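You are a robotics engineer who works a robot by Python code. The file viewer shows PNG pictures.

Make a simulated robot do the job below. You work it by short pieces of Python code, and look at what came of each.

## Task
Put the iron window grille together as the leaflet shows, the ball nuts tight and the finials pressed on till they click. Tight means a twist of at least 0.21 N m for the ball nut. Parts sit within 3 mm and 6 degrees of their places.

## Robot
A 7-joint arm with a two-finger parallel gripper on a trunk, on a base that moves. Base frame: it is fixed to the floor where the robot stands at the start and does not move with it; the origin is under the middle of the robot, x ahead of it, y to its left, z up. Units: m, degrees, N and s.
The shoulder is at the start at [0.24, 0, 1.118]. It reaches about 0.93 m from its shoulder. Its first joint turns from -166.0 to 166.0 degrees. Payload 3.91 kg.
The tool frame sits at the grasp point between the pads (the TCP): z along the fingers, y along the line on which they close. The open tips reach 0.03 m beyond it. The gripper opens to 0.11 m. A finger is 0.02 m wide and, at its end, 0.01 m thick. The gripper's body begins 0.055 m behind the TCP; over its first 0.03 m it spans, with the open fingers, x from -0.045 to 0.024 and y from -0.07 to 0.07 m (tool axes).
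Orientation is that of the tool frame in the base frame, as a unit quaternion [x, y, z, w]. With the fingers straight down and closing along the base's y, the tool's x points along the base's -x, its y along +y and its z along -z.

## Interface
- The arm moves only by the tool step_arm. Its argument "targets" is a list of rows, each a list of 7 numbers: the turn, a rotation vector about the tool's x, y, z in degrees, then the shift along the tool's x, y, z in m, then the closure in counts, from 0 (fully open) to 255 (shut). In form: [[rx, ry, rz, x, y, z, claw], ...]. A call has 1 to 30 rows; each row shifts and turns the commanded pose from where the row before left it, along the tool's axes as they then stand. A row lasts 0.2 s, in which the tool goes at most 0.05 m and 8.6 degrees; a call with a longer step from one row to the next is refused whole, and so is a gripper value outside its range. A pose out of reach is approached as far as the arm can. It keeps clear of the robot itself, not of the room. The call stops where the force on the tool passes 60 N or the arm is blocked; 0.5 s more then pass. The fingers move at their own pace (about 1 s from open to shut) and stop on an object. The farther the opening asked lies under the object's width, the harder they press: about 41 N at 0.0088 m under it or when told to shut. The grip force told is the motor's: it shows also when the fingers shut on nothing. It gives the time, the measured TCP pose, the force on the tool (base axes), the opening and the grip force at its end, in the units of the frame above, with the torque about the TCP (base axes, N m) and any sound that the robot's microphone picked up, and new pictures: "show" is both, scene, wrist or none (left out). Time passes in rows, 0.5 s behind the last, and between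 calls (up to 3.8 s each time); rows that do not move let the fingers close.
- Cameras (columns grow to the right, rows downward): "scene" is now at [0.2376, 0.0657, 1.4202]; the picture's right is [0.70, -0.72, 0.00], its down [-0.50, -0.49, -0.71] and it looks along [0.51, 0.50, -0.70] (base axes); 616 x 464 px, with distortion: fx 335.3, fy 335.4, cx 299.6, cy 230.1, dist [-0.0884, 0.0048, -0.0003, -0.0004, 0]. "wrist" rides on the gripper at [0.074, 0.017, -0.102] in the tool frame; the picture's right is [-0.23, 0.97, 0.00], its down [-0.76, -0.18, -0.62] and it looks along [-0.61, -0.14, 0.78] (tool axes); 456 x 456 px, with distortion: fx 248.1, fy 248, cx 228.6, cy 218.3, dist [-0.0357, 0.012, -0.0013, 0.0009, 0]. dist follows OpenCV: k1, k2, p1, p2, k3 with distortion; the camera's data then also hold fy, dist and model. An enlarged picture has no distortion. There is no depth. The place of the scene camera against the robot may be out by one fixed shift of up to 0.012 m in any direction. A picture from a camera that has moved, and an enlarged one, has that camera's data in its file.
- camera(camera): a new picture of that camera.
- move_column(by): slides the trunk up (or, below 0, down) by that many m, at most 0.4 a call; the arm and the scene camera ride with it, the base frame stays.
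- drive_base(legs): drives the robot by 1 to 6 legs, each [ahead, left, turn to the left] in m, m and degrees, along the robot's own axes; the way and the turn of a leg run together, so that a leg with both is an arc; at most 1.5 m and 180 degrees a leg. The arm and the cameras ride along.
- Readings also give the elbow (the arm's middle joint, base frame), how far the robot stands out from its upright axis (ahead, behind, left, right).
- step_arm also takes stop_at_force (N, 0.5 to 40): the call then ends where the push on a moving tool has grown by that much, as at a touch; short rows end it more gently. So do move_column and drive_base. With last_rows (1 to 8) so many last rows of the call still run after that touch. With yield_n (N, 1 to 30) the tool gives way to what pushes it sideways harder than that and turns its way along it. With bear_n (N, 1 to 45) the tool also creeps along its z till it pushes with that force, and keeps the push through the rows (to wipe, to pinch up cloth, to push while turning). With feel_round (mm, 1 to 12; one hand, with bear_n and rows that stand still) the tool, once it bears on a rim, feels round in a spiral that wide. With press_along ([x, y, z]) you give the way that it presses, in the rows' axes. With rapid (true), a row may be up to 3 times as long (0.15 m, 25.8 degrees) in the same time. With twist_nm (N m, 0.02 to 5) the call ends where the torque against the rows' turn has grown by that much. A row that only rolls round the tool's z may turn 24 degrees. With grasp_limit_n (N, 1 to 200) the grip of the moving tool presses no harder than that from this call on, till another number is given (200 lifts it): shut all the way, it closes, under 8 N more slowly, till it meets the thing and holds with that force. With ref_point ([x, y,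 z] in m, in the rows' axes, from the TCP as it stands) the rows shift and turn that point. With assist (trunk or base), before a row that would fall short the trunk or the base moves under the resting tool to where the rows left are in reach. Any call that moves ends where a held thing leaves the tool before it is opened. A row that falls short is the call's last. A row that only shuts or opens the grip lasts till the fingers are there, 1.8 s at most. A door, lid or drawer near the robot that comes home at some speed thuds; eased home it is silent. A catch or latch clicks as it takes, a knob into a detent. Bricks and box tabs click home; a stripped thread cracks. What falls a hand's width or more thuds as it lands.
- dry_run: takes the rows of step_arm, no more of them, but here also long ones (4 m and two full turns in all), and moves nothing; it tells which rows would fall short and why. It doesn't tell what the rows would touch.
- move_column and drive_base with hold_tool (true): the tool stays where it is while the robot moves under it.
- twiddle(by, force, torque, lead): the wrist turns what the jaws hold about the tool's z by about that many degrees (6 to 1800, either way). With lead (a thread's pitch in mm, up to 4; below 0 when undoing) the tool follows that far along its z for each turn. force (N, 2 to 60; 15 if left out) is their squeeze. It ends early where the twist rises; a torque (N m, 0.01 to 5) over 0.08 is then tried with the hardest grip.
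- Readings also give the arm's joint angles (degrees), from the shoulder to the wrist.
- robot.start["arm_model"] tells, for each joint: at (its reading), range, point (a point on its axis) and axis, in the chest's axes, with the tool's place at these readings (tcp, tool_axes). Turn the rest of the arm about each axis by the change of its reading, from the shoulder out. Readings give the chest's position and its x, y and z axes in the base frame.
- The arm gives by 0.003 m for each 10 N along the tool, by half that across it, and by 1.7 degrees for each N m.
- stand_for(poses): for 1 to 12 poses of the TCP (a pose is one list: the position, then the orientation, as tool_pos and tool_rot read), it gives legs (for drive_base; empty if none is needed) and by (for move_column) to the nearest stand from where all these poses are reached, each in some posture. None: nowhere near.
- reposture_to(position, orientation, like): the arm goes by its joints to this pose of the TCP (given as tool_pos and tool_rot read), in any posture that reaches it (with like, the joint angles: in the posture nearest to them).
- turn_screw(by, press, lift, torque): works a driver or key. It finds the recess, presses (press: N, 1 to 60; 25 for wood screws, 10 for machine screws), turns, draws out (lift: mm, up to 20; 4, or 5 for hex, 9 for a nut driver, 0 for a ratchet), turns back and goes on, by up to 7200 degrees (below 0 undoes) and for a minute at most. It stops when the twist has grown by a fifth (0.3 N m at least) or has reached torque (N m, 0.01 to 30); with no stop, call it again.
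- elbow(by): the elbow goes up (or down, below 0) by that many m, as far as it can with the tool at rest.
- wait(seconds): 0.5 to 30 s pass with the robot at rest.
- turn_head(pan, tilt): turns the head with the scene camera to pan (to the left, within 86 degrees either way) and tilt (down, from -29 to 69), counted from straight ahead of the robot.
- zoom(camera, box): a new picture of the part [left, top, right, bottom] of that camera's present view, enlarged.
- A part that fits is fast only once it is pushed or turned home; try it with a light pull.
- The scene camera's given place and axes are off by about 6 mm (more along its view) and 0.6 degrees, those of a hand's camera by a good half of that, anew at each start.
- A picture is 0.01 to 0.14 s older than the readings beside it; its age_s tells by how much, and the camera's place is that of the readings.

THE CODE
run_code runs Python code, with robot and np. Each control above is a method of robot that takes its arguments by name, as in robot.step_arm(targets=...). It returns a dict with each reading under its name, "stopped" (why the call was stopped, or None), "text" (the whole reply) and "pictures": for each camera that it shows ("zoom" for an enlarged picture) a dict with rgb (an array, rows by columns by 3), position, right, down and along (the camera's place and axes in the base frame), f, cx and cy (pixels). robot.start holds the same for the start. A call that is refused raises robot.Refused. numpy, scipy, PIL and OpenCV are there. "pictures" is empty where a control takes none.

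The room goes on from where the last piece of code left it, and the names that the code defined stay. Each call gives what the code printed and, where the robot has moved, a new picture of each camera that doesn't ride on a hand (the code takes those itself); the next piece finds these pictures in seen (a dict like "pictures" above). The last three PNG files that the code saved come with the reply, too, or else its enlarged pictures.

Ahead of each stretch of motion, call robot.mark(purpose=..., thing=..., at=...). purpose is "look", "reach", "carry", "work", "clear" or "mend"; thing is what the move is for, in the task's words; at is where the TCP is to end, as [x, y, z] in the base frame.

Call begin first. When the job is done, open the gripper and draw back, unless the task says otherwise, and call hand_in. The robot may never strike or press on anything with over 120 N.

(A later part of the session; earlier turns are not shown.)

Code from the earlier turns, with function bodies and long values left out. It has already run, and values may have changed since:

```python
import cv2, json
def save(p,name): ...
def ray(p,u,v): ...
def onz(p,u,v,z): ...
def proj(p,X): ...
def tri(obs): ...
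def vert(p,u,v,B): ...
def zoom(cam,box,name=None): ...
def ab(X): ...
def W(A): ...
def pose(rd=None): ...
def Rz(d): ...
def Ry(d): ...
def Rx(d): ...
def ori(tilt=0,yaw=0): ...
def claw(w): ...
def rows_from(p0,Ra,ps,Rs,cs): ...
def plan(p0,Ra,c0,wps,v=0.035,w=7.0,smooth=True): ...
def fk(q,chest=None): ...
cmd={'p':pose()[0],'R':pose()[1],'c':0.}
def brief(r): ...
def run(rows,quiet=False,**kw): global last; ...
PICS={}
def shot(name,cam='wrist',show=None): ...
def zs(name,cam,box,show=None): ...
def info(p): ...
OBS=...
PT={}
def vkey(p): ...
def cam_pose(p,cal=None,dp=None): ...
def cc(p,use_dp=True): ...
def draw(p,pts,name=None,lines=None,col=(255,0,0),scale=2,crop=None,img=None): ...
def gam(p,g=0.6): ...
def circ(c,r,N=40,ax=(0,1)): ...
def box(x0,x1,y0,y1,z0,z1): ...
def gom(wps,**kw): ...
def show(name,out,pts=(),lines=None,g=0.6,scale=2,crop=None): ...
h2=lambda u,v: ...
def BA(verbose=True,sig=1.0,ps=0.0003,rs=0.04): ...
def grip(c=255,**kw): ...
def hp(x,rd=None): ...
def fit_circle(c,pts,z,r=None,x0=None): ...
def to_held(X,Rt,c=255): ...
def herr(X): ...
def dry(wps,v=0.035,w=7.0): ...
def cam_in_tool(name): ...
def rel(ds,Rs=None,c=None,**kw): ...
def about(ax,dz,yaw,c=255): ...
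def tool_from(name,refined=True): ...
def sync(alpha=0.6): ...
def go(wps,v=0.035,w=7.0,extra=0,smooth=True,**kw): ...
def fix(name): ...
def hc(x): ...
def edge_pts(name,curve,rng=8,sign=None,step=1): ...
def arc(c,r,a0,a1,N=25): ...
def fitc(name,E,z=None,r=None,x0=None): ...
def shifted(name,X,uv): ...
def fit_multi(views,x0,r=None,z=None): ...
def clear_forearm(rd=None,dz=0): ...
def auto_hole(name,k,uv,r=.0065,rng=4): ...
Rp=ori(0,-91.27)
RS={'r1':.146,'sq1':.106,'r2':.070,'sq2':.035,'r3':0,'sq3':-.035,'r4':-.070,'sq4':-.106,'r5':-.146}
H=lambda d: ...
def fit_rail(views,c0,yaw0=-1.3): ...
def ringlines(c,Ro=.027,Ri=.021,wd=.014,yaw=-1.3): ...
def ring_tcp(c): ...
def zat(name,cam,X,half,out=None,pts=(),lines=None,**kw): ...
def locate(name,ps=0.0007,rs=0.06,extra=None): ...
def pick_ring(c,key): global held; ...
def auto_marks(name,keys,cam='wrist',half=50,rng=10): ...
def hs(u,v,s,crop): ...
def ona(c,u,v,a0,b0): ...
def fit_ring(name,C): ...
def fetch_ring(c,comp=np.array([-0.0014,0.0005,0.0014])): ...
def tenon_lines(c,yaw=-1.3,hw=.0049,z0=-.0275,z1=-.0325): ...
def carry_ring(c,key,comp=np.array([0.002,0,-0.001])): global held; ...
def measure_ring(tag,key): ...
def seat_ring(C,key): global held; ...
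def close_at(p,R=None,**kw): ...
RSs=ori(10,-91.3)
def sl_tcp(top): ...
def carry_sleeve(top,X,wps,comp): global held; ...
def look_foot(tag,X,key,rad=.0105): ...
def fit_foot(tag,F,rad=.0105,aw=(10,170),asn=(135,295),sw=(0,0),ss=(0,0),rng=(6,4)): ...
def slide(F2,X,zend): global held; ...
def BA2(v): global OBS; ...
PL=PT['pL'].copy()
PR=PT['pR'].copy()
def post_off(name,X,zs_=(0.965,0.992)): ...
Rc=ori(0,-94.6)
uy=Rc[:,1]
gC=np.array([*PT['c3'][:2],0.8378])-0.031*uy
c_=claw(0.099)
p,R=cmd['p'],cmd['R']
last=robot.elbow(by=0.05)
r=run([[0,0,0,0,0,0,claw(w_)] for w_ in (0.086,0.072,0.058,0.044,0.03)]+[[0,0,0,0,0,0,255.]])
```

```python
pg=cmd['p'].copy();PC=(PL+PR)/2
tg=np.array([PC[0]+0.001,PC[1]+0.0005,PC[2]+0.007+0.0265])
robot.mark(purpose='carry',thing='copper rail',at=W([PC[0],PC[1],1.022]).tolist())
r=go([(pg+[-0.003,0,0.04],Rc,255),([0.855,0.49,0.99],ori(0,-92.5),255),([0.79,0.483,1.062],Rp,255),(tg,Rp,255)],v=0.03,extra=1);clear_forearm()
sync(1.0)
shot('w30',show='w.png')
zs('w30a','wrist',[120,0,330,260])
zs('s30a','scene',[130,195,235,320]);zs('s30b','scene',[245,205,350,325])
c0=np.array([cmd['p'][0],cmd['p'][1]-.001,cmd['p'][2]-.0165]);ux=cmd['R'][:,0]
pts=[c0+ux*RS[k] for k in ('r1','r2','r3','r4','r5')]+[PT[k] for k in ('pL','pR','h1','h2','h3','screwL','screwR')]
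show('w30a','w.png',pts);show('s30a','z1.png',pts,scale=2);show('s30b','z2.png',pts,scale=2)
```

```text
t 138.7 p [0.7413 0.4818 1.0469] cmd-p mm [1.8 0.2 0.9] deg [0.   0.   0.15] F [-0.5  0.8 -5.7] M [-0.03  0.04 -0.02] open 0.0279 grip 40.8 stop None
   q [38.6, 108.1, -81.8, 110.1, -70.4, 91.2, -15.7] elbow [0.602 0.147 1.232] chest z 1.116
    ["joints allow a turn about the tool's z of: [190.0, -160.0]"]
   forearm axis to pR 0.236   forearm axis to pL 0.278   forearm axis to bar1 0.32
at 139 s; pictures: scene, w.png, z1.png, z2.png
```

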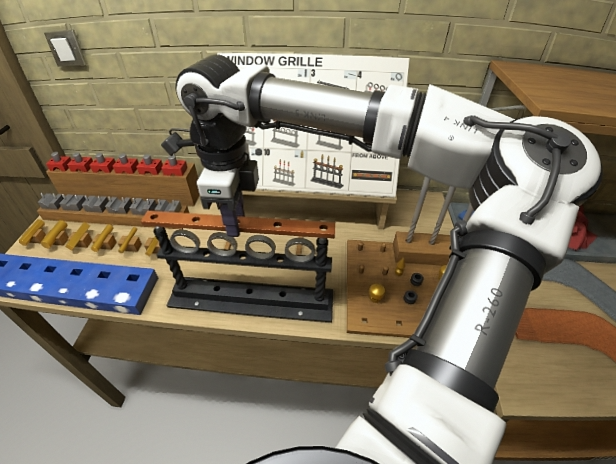

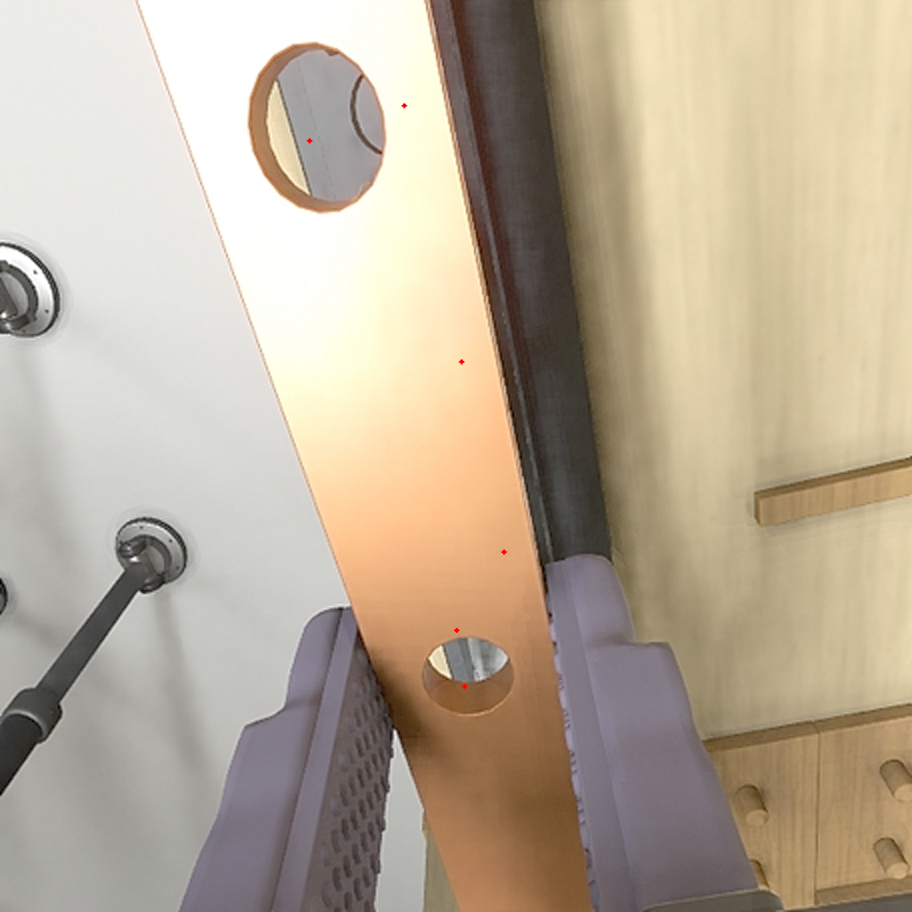

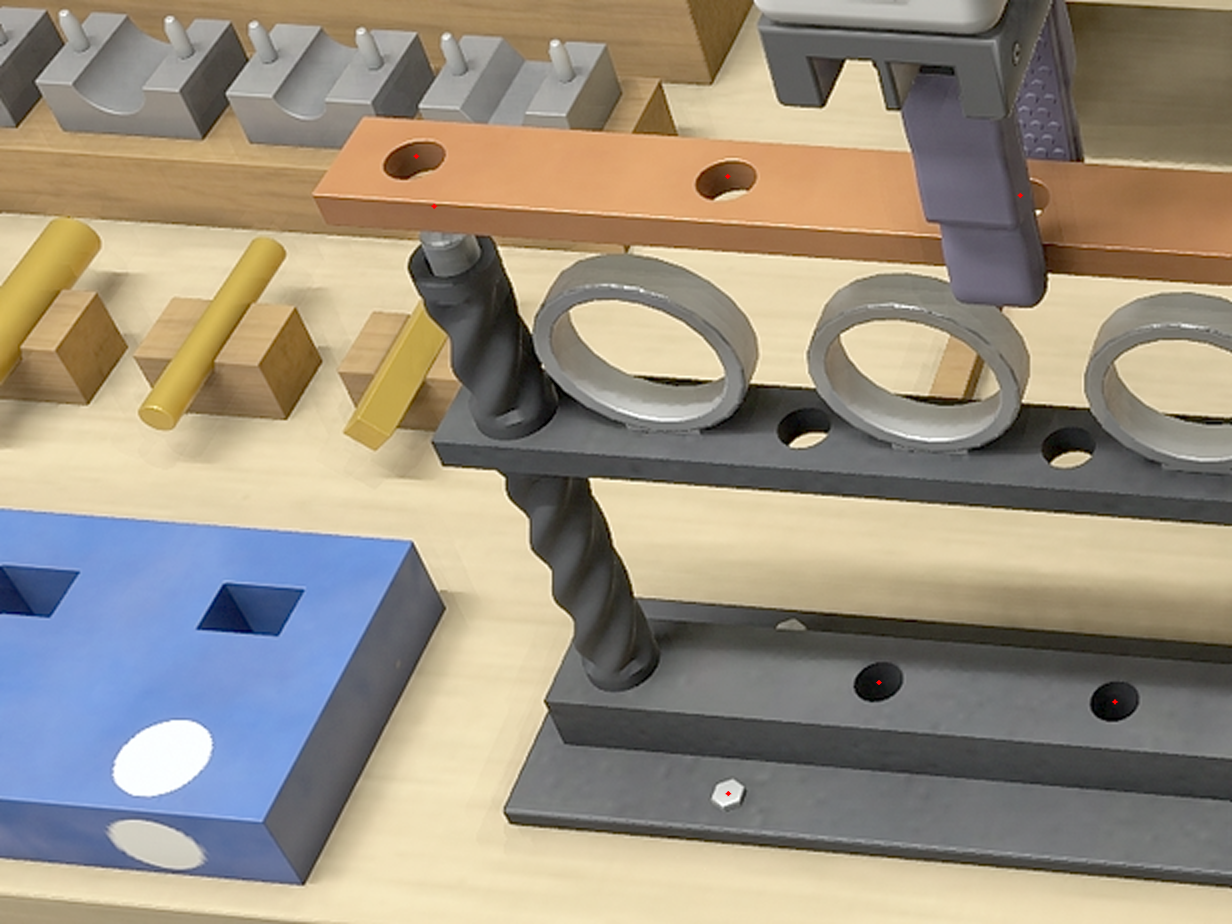

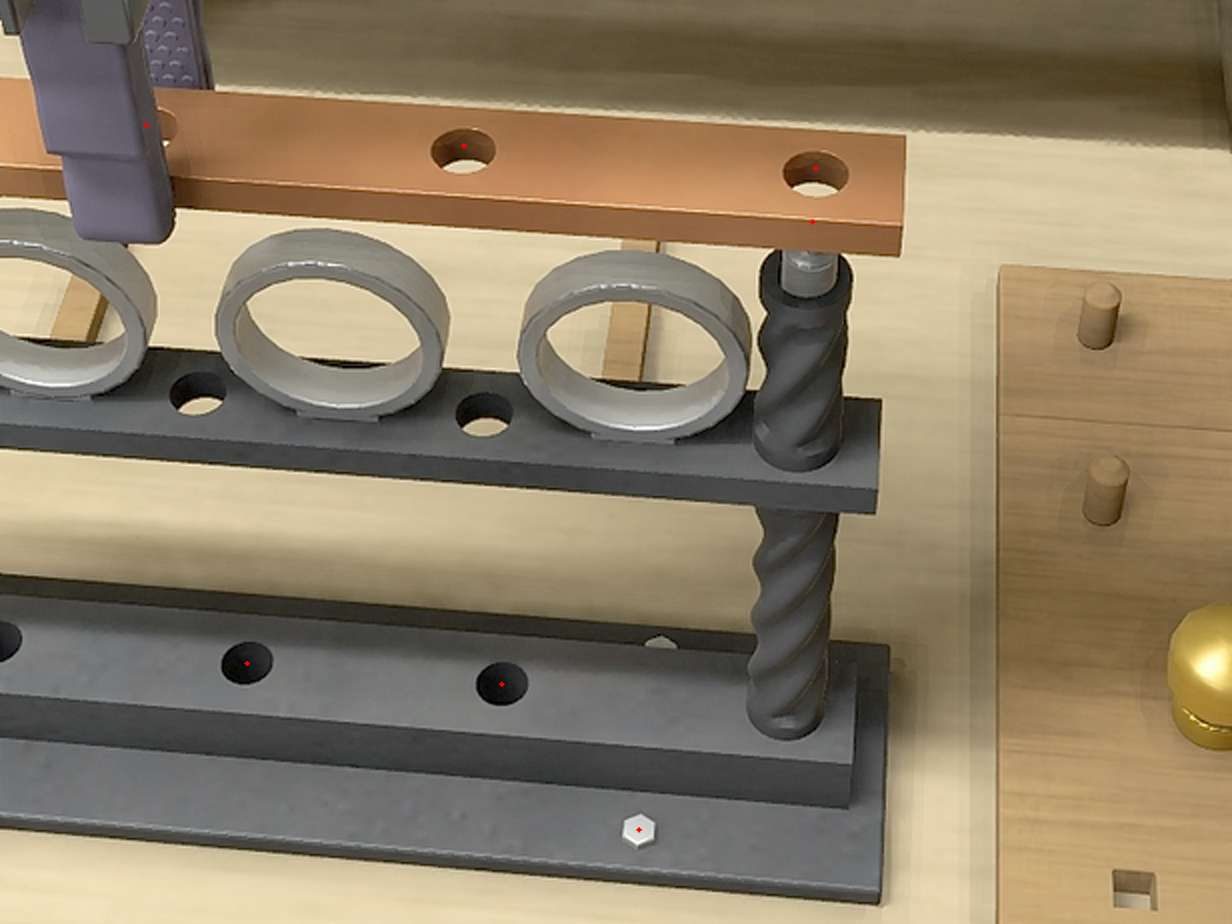

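```python
def local_mark(src,uv,z,dst,key,hw=14):
    X=onz(cc(src),*uv,z);PT[key]=X;u=proj(cc(dst),X)
    A=cv2.getRectSubPix(PICS[src]['rgb'],(2*hw+1,2*hw+1),tuple(map(float,uv))).astype(np.float32)
    B=cv2.getRectSubPix(PICS[dst]['rgb'],(2*hw+21,2*hw+21),tuple(map(float,u))).astype(np.float32)
    m=cv2.matchTemplate(cv2.resize(B,None,fx=4,fy=4,interpolation=cv2.INTER_CUBIC),cv2.resize(A,None,fx=4,fy=4,interpolation=cv2.INTER_CUBIC),cv2.TM_CCOEFF_NORMED)
    _,mx,_,loc=cv2.minMaxLoc(m);d=np.array(loc)/4-10;print('  ',key,round(mx,2),d);OBS.setdefault(dst,{})[key]=tuple(u+d)
for k,uv,z in [('Bm1',h2(765,505),0.811),('Bm2',h2(820,725),0.8125),('Bm3',h2(150,556),0.03)]: local_mark('w13a',np.array(uv),z,'w30a',k)
locate('w30a');fix('w30a')
OBS['s30a']=H(dict(h1=(878.5,681.5),h2=(1114.5,701),screwL=(728,793.5)));OBS['s30b']=H(dict(h2=(247,662.5),h3=(502,683.5),screwR=(638.5,829)));locate('s30a')
x,ends=fit_rail({'s30a':H(dict(r1=(414.5,160),r2=(726,180))),'s30b':H(dict(r4=(463.5,150.5),r5=(815.5,174))),'w30a':H(dict(r2=(317,129.5),r3=(467.5,677)))},c0)
print((PL-ends[0])*1000,(PR-ends[1])*1000)
```

```text
Bm1 0.99 [ 2.25 -1.75]
   Bm2 0.99 [ 1.75 -1.5 ]
   Bm3 0.99 [ 0.5 -1. ]
   locate w30a [-0.8  0.7  0.4] [-0.05 -0.04 -0.  ] max res 0.8
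   fix mm [ 0.2 -0.1 -0.3] vs reading [ 1.5  0.4 -0.7] [-0.02 -0.01  0.02]
   locate s30a [-0.  0.  0.] [-0. -0.  0.] max res 0.4
rail [ 0.7422  0.4814  1.0288 -1.3977  0.1372] rms 0.49 sd [0.25 0.13 0.32 0.22 0.23]
[ -0.56096497   0.17156841 -14.51288569] [  0.13525893  -0.01902737 -14.44187876]
at 139 s; pictures: none, as the robot has not moved
```

```python
held=cmd['R'].T@(x[:3]-cmd['p']);p=cmd['p'].copy();Rq=Rz(0.12)@cmd['R'];d=np.array([-0.0002,0.0001,0])
r=go([(p+d+[0,0,-0.005],Rq,255),(p+d+[0,0,-0.028],Rq,255)],v=0.004,stop_at_force=4.5);e=herr(PC)
zs('s31a','scene',[140,205,345,335]);show('s31a','z1.png',[],scale=2)
```

```text
t 140.9 p [0.7438 0.4845 1.0243] cmd-p mm [-1.3 -2.1 -0. ] deg [-0.08  0.02  0.18] F [-0.8 -0.7 -5.4] M [ 0.08 -0.02  0.  ] open 0.0279 grip 40.5 stop stopped in row 8: the force on the tool changed by as much as was asked; the commanded pose now lies on the row's line, as far along as the tool got
   q [38.3, 106.6, -84.0, 111.0, -72.5, 89.4, -15.2] elbow [0.608 0.146 1.222] chest z 1.116
    ["joints allow a turn about the tool's z of: [190.0, -160.0]", "stopped in row 8: the force on the tool changed by as much as was asked; the commanded pose now lies on the row's line, as far along as the tool got"]
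   held at [0.7433 0.4837 1.0068] err mm [-1.3 -2.1  7.5]
at 141 s; pictures: scene, z1.png
```

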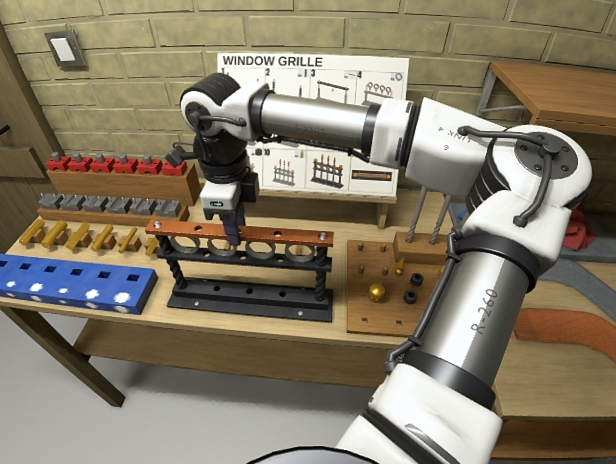

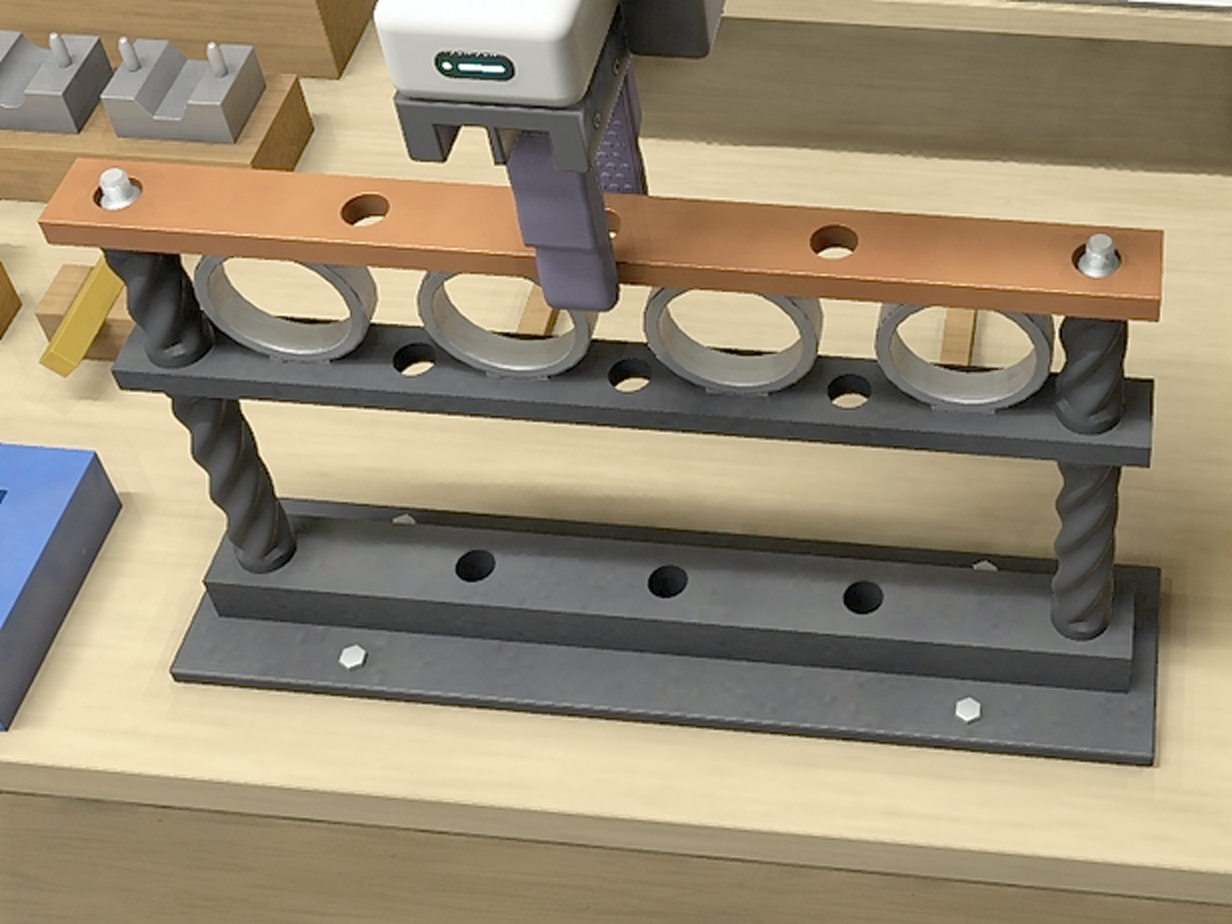

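```python
def lathe(c,prof): return [circ(np.array([c[0],c[1],z]),r_) for z,r_ in prof]
ZY=0.8125
prof=[(ZY,.011),(ZY+.008,.011),(ZY+.018,.015),(ZY+.028,.015),(ZY+.037,.005)]
B1=np.array([0.756,0.2178]);B2=np.array([0.8185,0.0585])
L=lathe(B1,prof)+lathe(B2,prof)
show('w7','z1.png',[],L,scale=8,crop=(60,110,160,230));show('w7a','z1.png',[],L,scale=4,crop=(0,170,120,330))
show('s4a','z2.png',[],L,scale=3,crop=(100,170,450,340));show('r25w','z3.png',[],L,scale=3,crop=(290,130,456,310))
```

```text
at 141 s; pictures: z1.png, z2.png, z3.png
```

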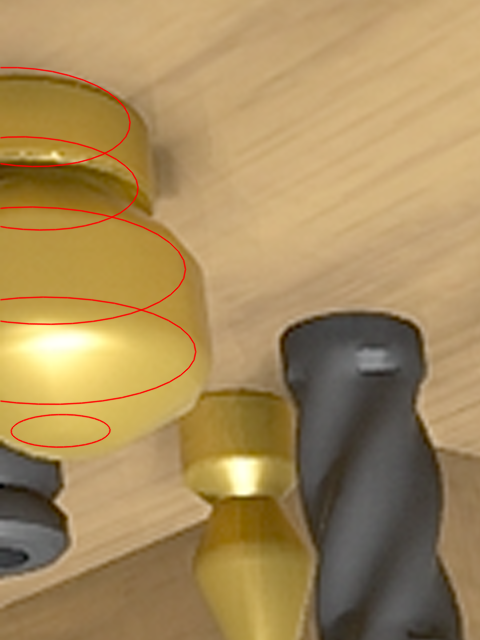

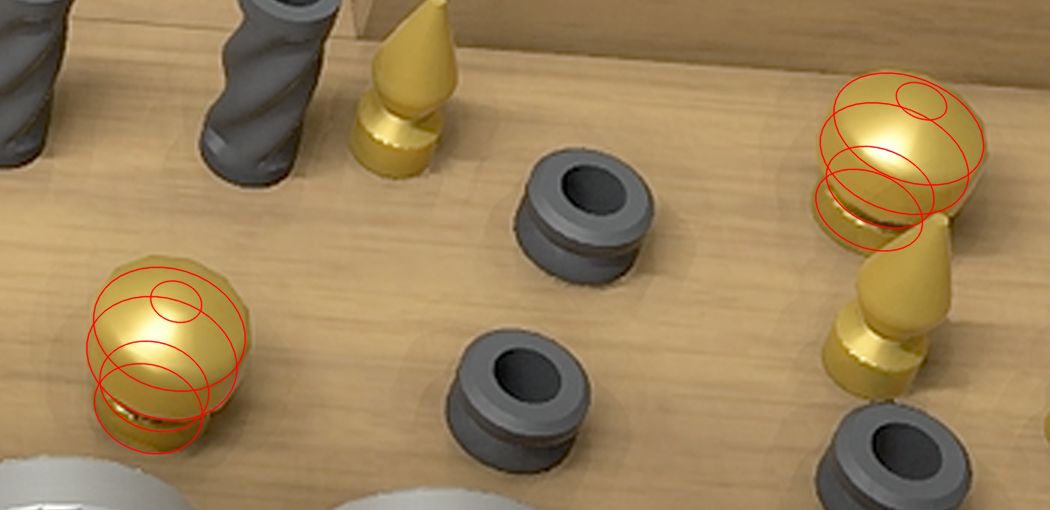

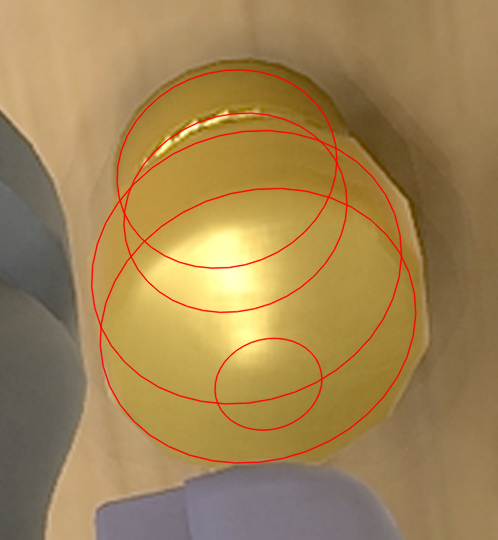

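```python
robot.mark(purpose='clear',thing='copper rail',at=W(cmd['p']+[0,0,0.04]).tolist())
r=grip(claw(0.042));p=cmd['p'].copy()
B1=np.array([0.757,0.2172,0.8555]);Rb=ori(0,-15);c_=claw(0.048)
robot.mark(purpose='reach',thing='ball nut',at=W(B1).tolist())
r=go([(p+[0,0,0.03],cmd['R'],claw(0.042)),([0.748,0.40,1.075],ori(0,-70),c_),([0.754,0.28,1.062],ori(0,-35),c_),(B1+[0,0.003,0.13],Rb,c_),(B1+[0,0,0.03],Rb,c_)],v=0.04,w=8);sync(1.0);clear_forearm()
prof=[(ZY,.012),(ZY+.008,.012),(ZY+.020,.016),(ZY+.032,.016)]
shot('w32',show='w.png')
zat('w32a','wrist',[*B1[:2],0.83],70,'z1.png',[],lathe(B1,prof))
zs('w32b','wrist',[60,60,400,270]);show('w32b','z2.png',[PT[k] for k in ('col1','col2','col3','fin1','fin2')])
```

```text
t 141.7 p [0.7426 0.4834 1.0242] cmd-p mm [-0.1 -1.   0.1] deg [-0.08  0.02  0.18] F [-0.1  0.3  1.3] M [-0.01 -0.01  0.01] open 0.0417 grip 0.0 stop None
   q [38.4, 106.6, -84.0, 111.1, -72.5, 89.3, -15.2] elbow [0.608 0.146 1.222] chest z 1.1161
    ['mean force: [0.35, 0.05, -1.89]', "joints allow a turn about the tool's z of: [190.0, -160.0]"]
t 145.1 p [0.7564 0.2195 0.8871] cmd-p mm [ 0.6 -2.3 -1.6] deg [0.   0.   0.59] F [ 0.4 -0.  -0.2] M [-0.03 -0.01  0.  ] open 0.0479 grip 0.1 stop None
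   q [71.0, 89.3, -93.1, 112.9, -91.8, 87.4, -122.6] elbow [0.467 0.004 1.112] chest z 1.116
    ["joints allow a turn about the tool's z of: [300.0, -40.0]"]
   forearm axis to pR 0.142   forearm axis to pL 0.417   forearm axis to bar1 0.161
at 145 s; pictures: scene, w.png, z1.png, z2.png
```

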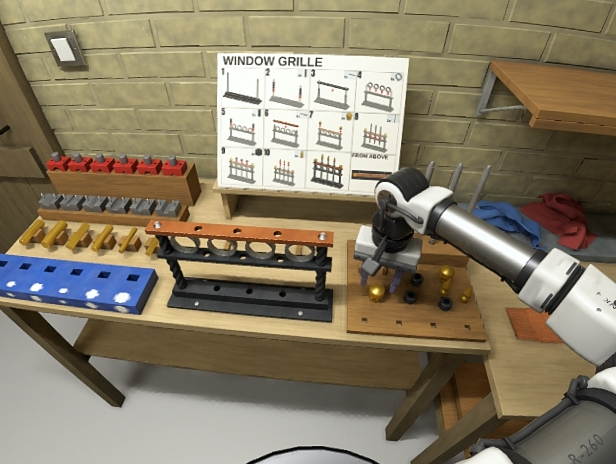

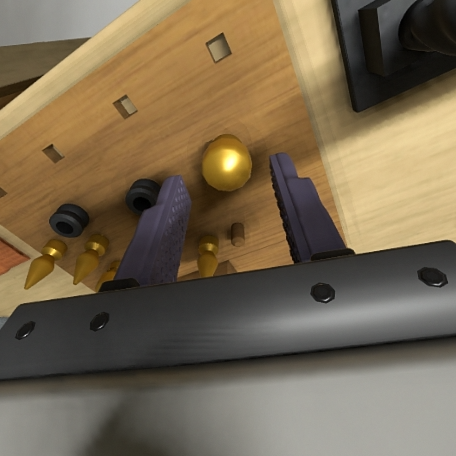

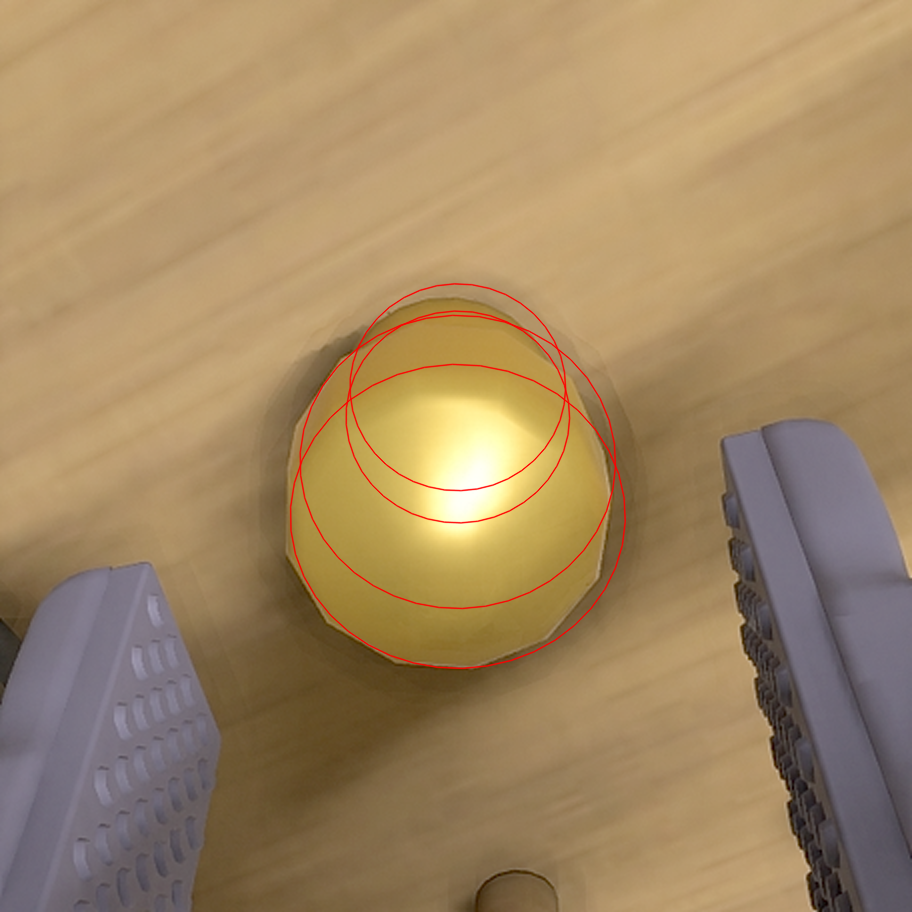

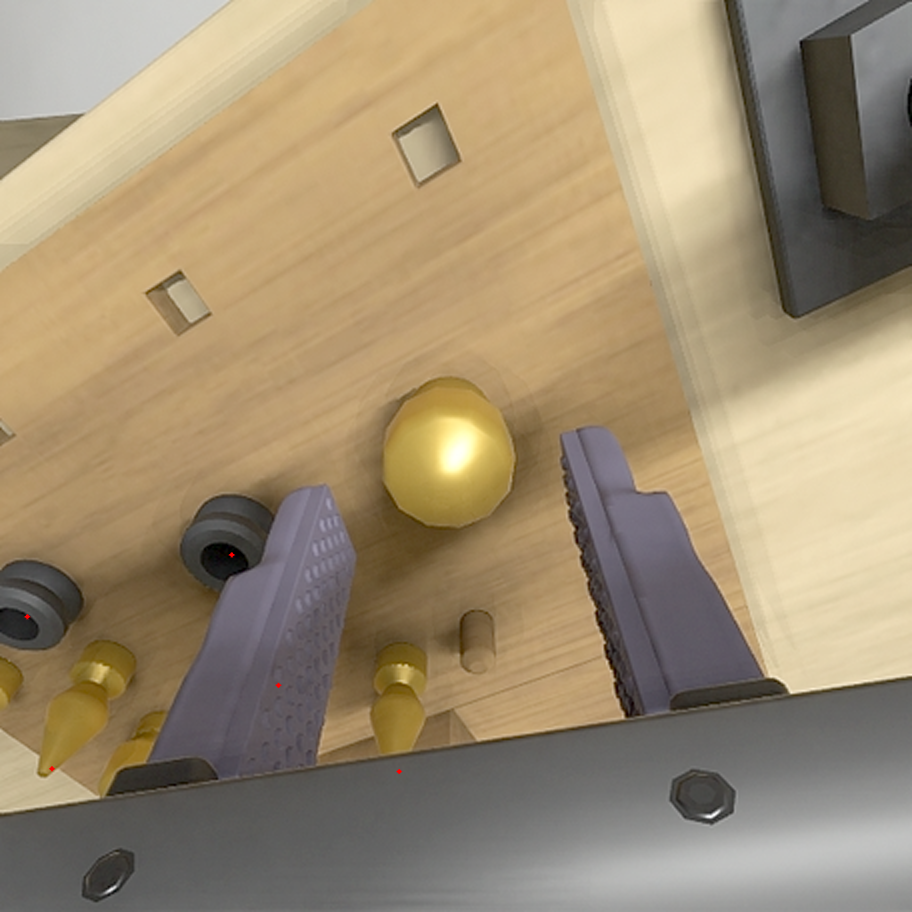

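```python
OBS['w32b']=H(dict(col1=(225,560),col3=(17,623),fin2=(43,773)));locate('w32b');fix('w32b')
V=[(286,557),(326,622),(396,663),(476,667),(549,640),(599,577),(611,497)]
for dz in(.030,.032,.034): print(dz,fit_circle(cc('w32a'),V,ZY+dz,x0=B1))
print('foot',fit_circle(cc('w32a'),[(368,336),(390,314),(420,301),(450,298),(480,302),(505,313)],ZY,x0=B1))
c=cc('r25w');print('foot2',fit_circle(c,[tuple(2*np.array(hs(*u,3,(290,130)))+.5) for u in [(116,170),(130,122),(170,80),(230,60),(290,70),(340,112)]],ZY,x0=B1))
c=cc('w23');print('foot ball2',fit_circle(c,[(508,680),(520,660),(545,650),(575,648),(605,655),(623,672)],ZY,x0=B2))
```

```text
locate w32b [ 1.4 -1.3  0.9] [0.03 0.06 0.01] max res 1.4
   fix mm [ 0.2  0.8 -1. ] vs reading [ 0.1 -0.1 -0.5] [0.03 0.03 0.09]
0.03 (array([0.75737436, 0.21766258, 0.0159215 ]), np.float64(0.00015000483392587152))
0.032 (array([0.75646947, 0.21817289, 0.01569268]), np.float64(0.00014784897560770477))
0.034 (array([0.75556457, 0.21868321, 0.01546386]), np.float64(0.00014569304684200826))
foot (array([0.75710831, 0.21796341, 0.01130965]), np.float64(9.119468805868051e-05))
foot2 (array([0.75659421, 0.21798385, 0.01170771]), np.float64(0.00015782474954093711))
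foot ball2 (array([0.81661778, 0.05895893, 0.01214477]), np.float64(0.00044569514738863544))
at 145 s; pictures: none, as the robot has not moved
```

```python
B1=np.array([0.7570,0.2180,0.8555]);Rn=ori(0,-91.3)
r=go([(B1,Rb,c_)],v=0.016);r=grip(255);sync(0.3)
pg=cmd['p'].copy();held=np.array([0,0,pg[2]-ZY]);print(held,((B1-pg)*1000).round(1))
tg=PR+[0,0,0.006]-Rn@held
robot.mark(purpose='carry',thing='ball nut',at=W(tg-[0,0,0.008]).tolist())
r=go([(pg+[0,0,0.05],Rb,255),([0.755,0.225,1.0],ori(0,-35),255),([0.748,0.275,1.085],ori(0,-68),255),(tg+[0,-0.005,0.014],Rn,255),(tg,Rn,255)],v=0.035,w=8,extra=1);sync(1.0)
F=hc(held)
def nut_lines(F): return [circ(F,.0115),circ(F+[0,0,.008],.0115),circ(F+[0,0,.031],.0158)]
def look_nut(tag,X):
    F=hc(held);L=nut_lines(F)+[circ(X,.003),circ(X-[0,0,.008],.007)]
    zat(tag+'w','wrist',F+[0,0,.01],70,'z1.png',[X,F],L)
    zat(tag+'s','scene',X,52);auto_marks(tag+'s',['h1','h2','h3'],'scene',52,rng=4);locate(tag+'s')
    u=proj(cc(tag+'s'),X).astype(int);crop=(u[0]-110,u[1]-140,u[0]+110,u[1]+70)
    show(tag+'s','z2.png',[X,F],L,scale=4,crop=crop);print('F',F.round(4),'X',X.round(4),crop);return F
F=look_nut('r33',PR);shot('w33',show='w.png')
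```

```text
t 145.9 p [0.7581 0.2171 0.8549] cmd-p mm [-1.1  0.9  0.6] deg [-0.07 -0.22 -0.09] F [ 0.  -0.2  0.1] M [-0.04 -0.02  0.01] open 0.0479 grip 0.1 stop None
   q [71.0, 87.2, -96.6, 112.2, -95.0, 85.0, -123.5] elbow [0.466 0.005 1.094] chest z 1.116
    ["joints allow a turn about the tool's z of: [300.0, -40.0]"]
t 147.0 p [0.7579 0.2171 0.8554] cmd-p mm [-0.9  0.9  0.1] deg [-0.07 -0.22 -0.09] F [ 0.1  0.5 -0.2] M [0. 0. 0.] open 0.0304 grip 41.0 stop None
   q [71.0, 87.3, -96.6, 112.2, -95.0, 85.0, -123.5] elbow [0.465 0.004 1.093] chest z 1.116
    ['mean force: [0.08, 0.28, -0.05]', "joints allow a turn about the tool's z of: [300.0, -40.0]"]
[0.         0.         0.04293401] [-0.2  0.1  0.1]
t 150.3 p [0.7372 0.3334 1.0618] cmd-p mm [1.6 2.  1.1] deg [-0.07  0.09 -0.45] F [ 0.1 -0.4 -1.5] M [-0.    0.02 -0.01] open 0.0304 grip 41.0 stop None
   q [61.0, 107.4, -77.4, 115.0, -69.0, 93.4, -32.6] elbow [0.512 0.051 1.233] chest z 1.1153
    ["joints allow a turn about the tool's z of: [210.0, -140.0]"]
   r33s_h1 h1 r 0.0071 res 0.058 du [-0.1  0.3]
   r33s_h2 h2 r 0.0071 res 0.075 du [ 0.3 -0.1]
   r33s_h3 h3 r 0.00711 res 0.073 du [0.4 0.1]
   locate r33s [-0.1  0.   0.1] [ 0. -0.  0.] max res 0.3
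F [0.7369 0.3337 1.0183] X [0.7388 0.3355 1.014 ] (np.int64(196), np.int64(90), np.int64(416), np.int64(300))
at 150 s; pictures: scene, z1.png, z2.png, w.png
```

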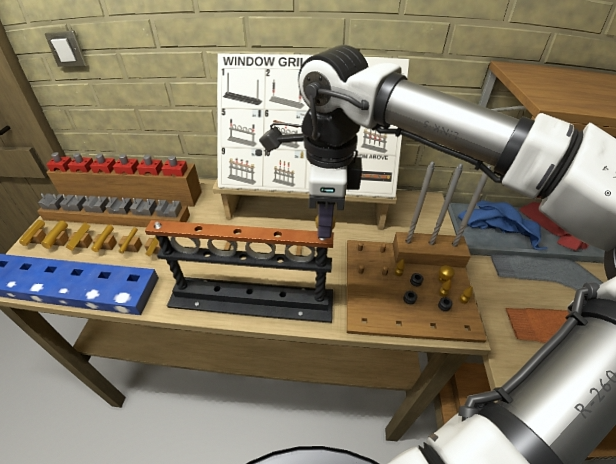

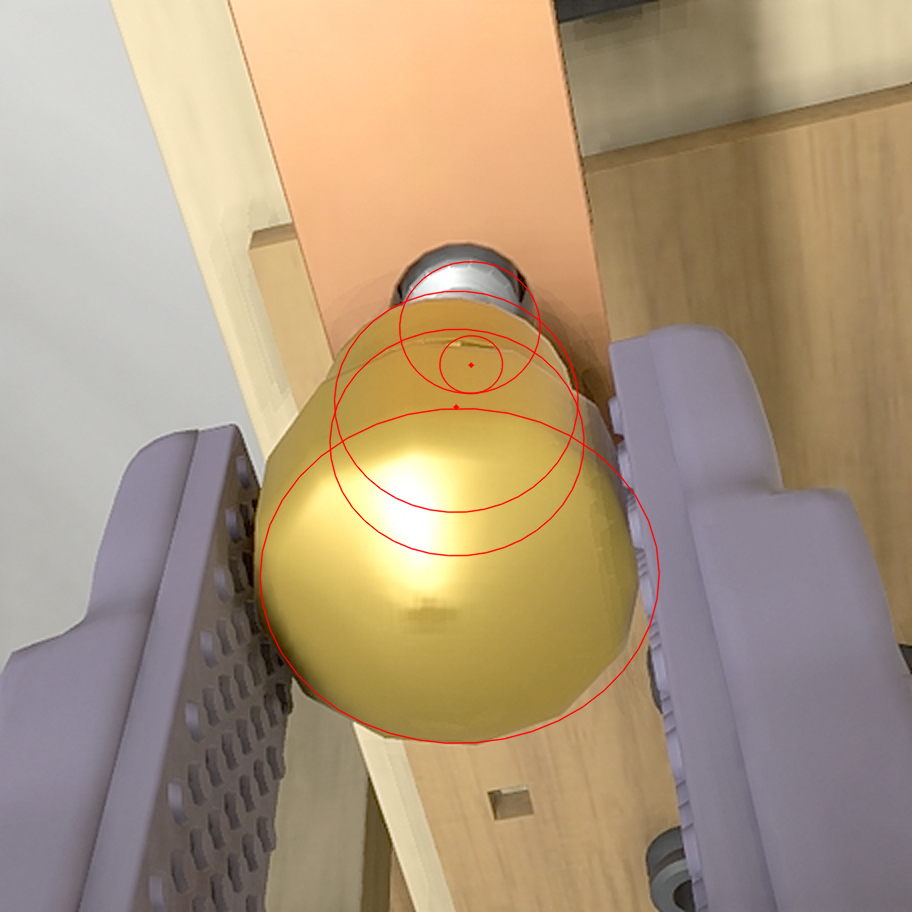

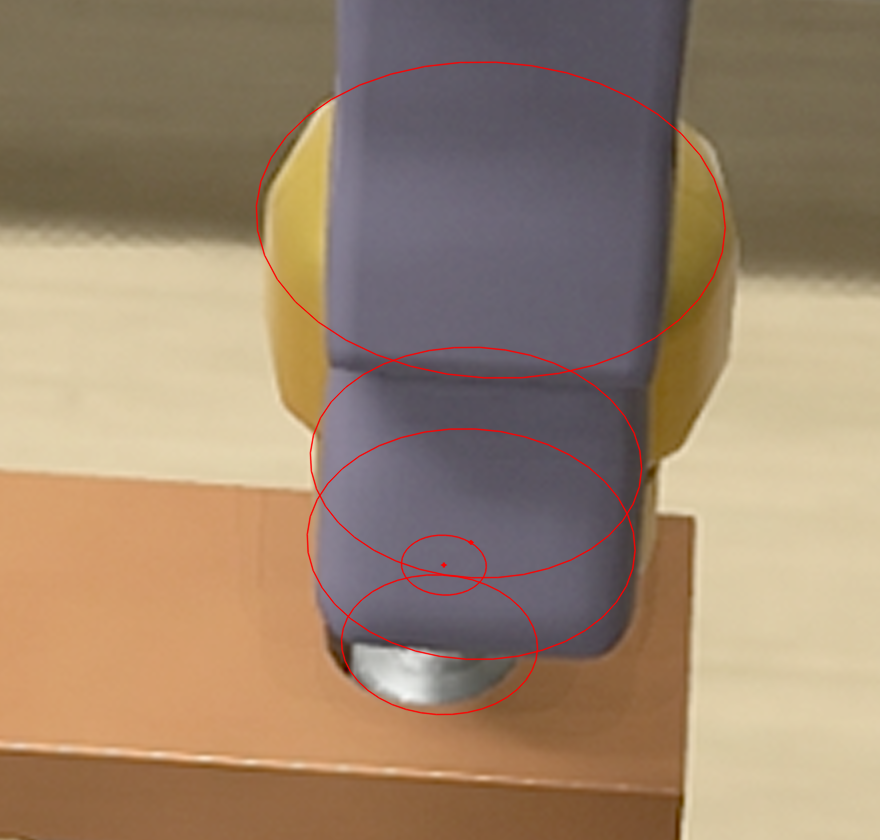

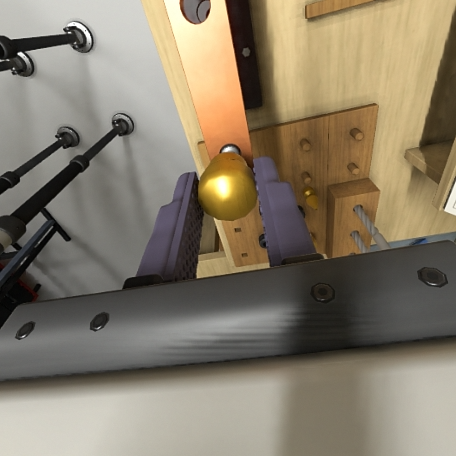

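```python
pt,Rt_=tool_from('r33w');Fw=pt+Rt_@held;print(Fw,F)
zat('r33x','wrist',F+[0,0,.003],40)
show('r33x','z1.png',[Fw],nut_lines(Fw)+[circ(PR-[0,0,.0105],.006),circ(PR-[0,0,.008],.007)],g=0.8)
```

```text
[0.73644617 0.33389203 1.01776807] [0.73686293 0.33367486 1.01831731]
at 150 s; pictures: z1.png
```

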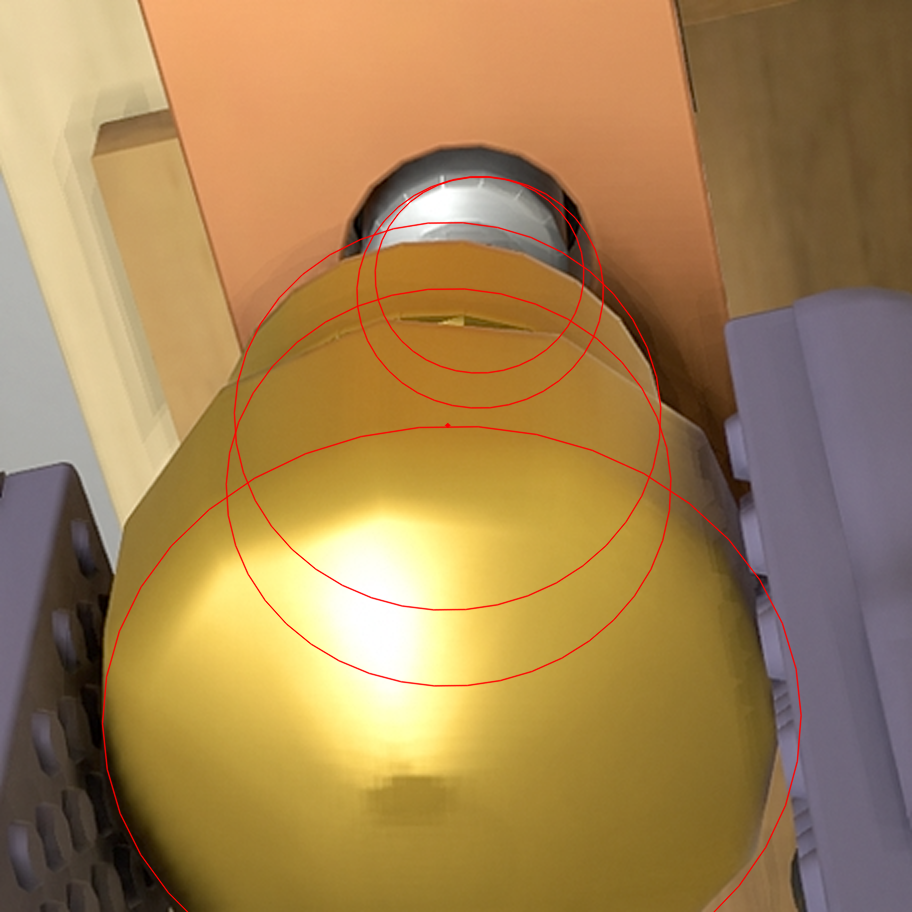

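```python
held=cmd['R'].T@(np.array([0.7370,0.3330,1.0183])-cmd['p']);print(held)
d=np.array([0.0018,0.0025,0])
r=rel([d+[0,0,-0.002],d+[0,0,-0.014]],v=0.003,stop_at_force=4);e=herr(PR)
F=look_nut('r34',PR)
```

```text
[-0.00067283  0.00014676  0.04295097]
t 152.0 p [0.7391 0.3367 1.0544] cmd-p mm [-0.6 -0.6  0. ] deg [-0.03 -0.25  0.02] F [0.7 0.5 0.4] M [-0.01  0.09 -0.01] open 0.0304 grip 41.1 stop stopped in row 6: the force on the tool changed by as much as was asked; the commanded pose now lies on the row's line, as far along as the tool got
   q [60.3, 107.0, -78.5, 115.0, -69.7, 92.8, -32.3] elbow [0.514 0.053 1.226] chest z 1.1152
    ["joints allow a turn about the tool's z of: [210.0, -140.0]", "stopped in row 6: the force on the tool changed by as much as was asked; the commanded pose now lies on the row's line, as far along as the tool got"]
   held at [0.7392 0.3361 1.0114] err mm [-0.4 -0.6  2.6]
   r34s_h1 h1 r 0.0071 res 0.047 du [-0.4  0.3]
   r34s_h2 h2 r 0.00712 res 0.037 du [-0.1  0. ]
   r34s_h3 h3 r 0.00712 res 0.047 du [0.2 0.2]
   locate r34s [-0.  -0.   0.1] [0. 0. 0.] max res 0.4
F [0.7388 0.3355 1.0115] X [0.7388 0.3355 1.014 ] (np.int64(196), np.int64(90), np.int64(416), np.int64(300))
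at 152 s; pictures: scene, z1.png, z2.png
```

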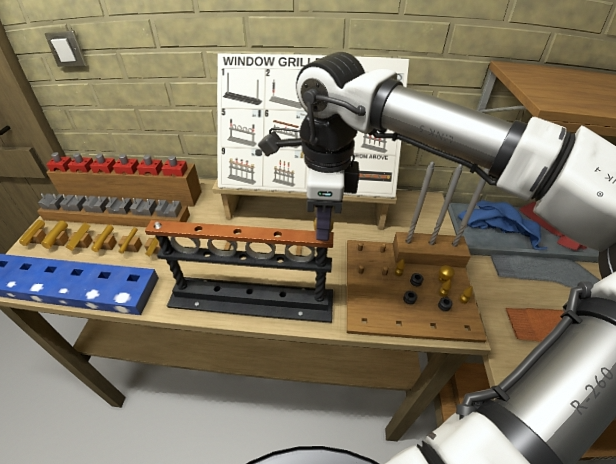

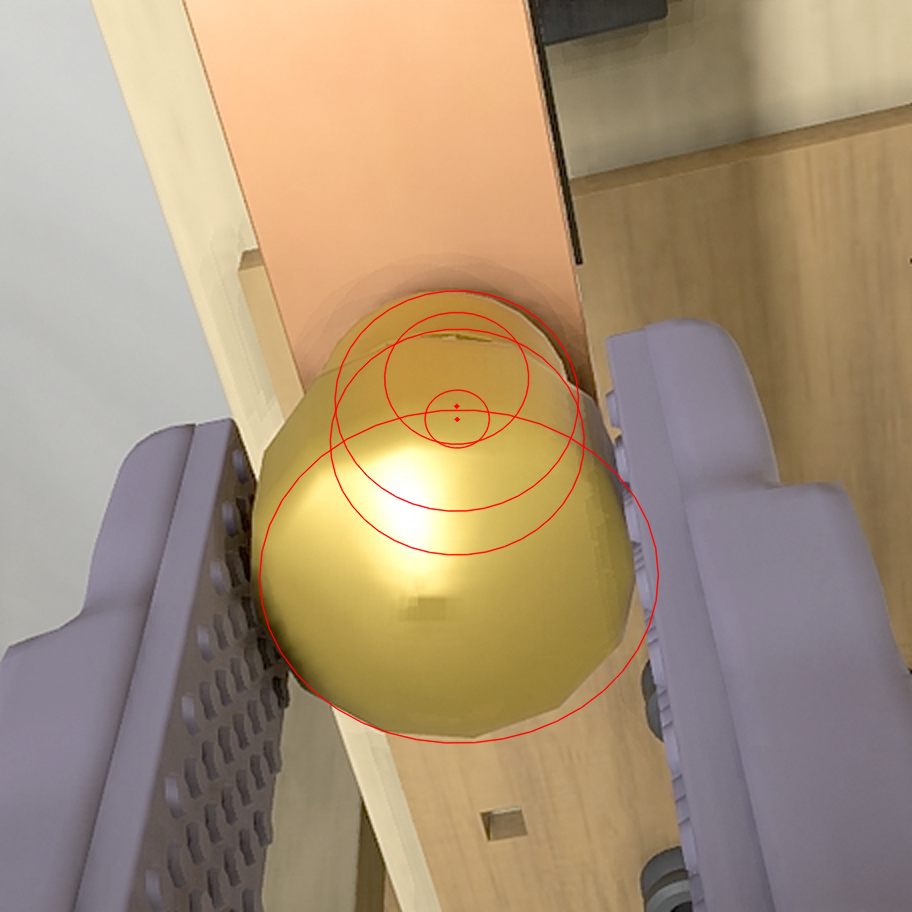

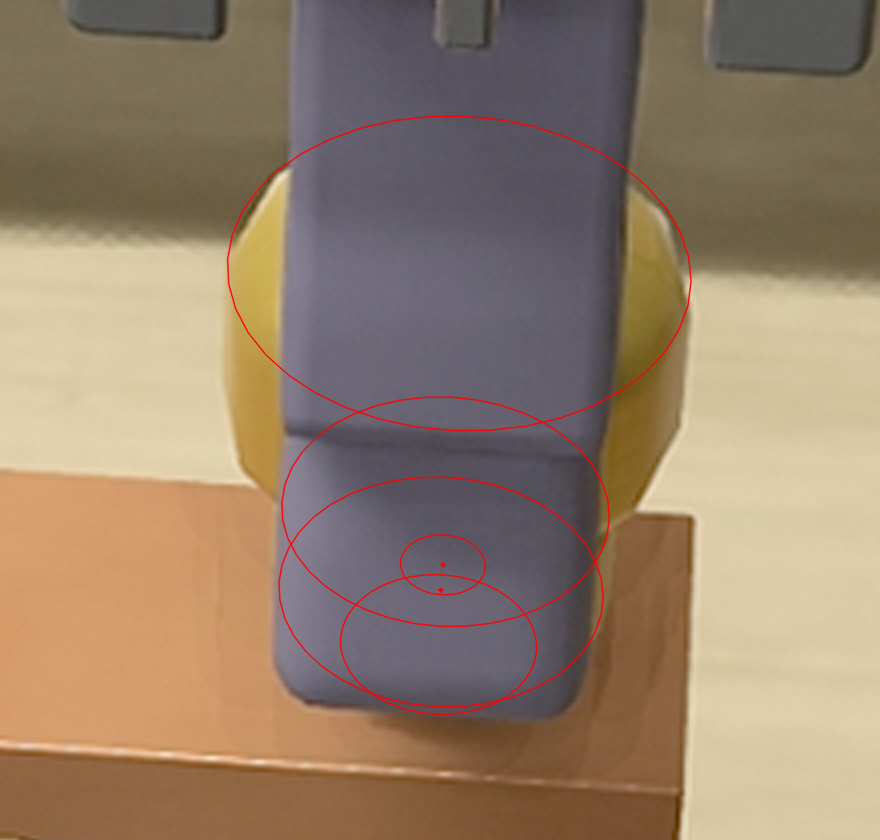

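```python
robot.mark(purpose='work',thing='ball nut',at=W([PR[0],PR[1],1.049]).tolist())
last=robot.twiddle(by=360,force=15,torque=0.3,lead=1.25);brief(last)
zat('s35','scene',PR+[0,0,.01],52);show('s35','z2.png',[],[circ([*PR[:2],1.0114],.012),circ([*PR[:2],1.0114+.031],.0158)],scale=2)
shot('w35',show='w.png')
```

```text
t 172.6 p [0.7394 0.3368 1.0515] cmd-p mm [-0.8 -0.7  2.9] deg [ 3.0000e-02 -5.4000e-01  1.7919e+02] F [-0.3 -0.5  0.8] M [ 0.   -0.02 -0.02] open 0.0481 grip 0.0 stop None
   q [62.3, 119.5, -85.9, 115.0, -61.3, 81.1, 141.4] elbow [0.491 0.075 1.297] chest z 1.1163
    ['mean force: [-0.13, 0.26, -0.36]', 'fingers rolled: 360.0', 'strokes: 3']
at 173 s; pictures: scene, z2.png, w.png
```

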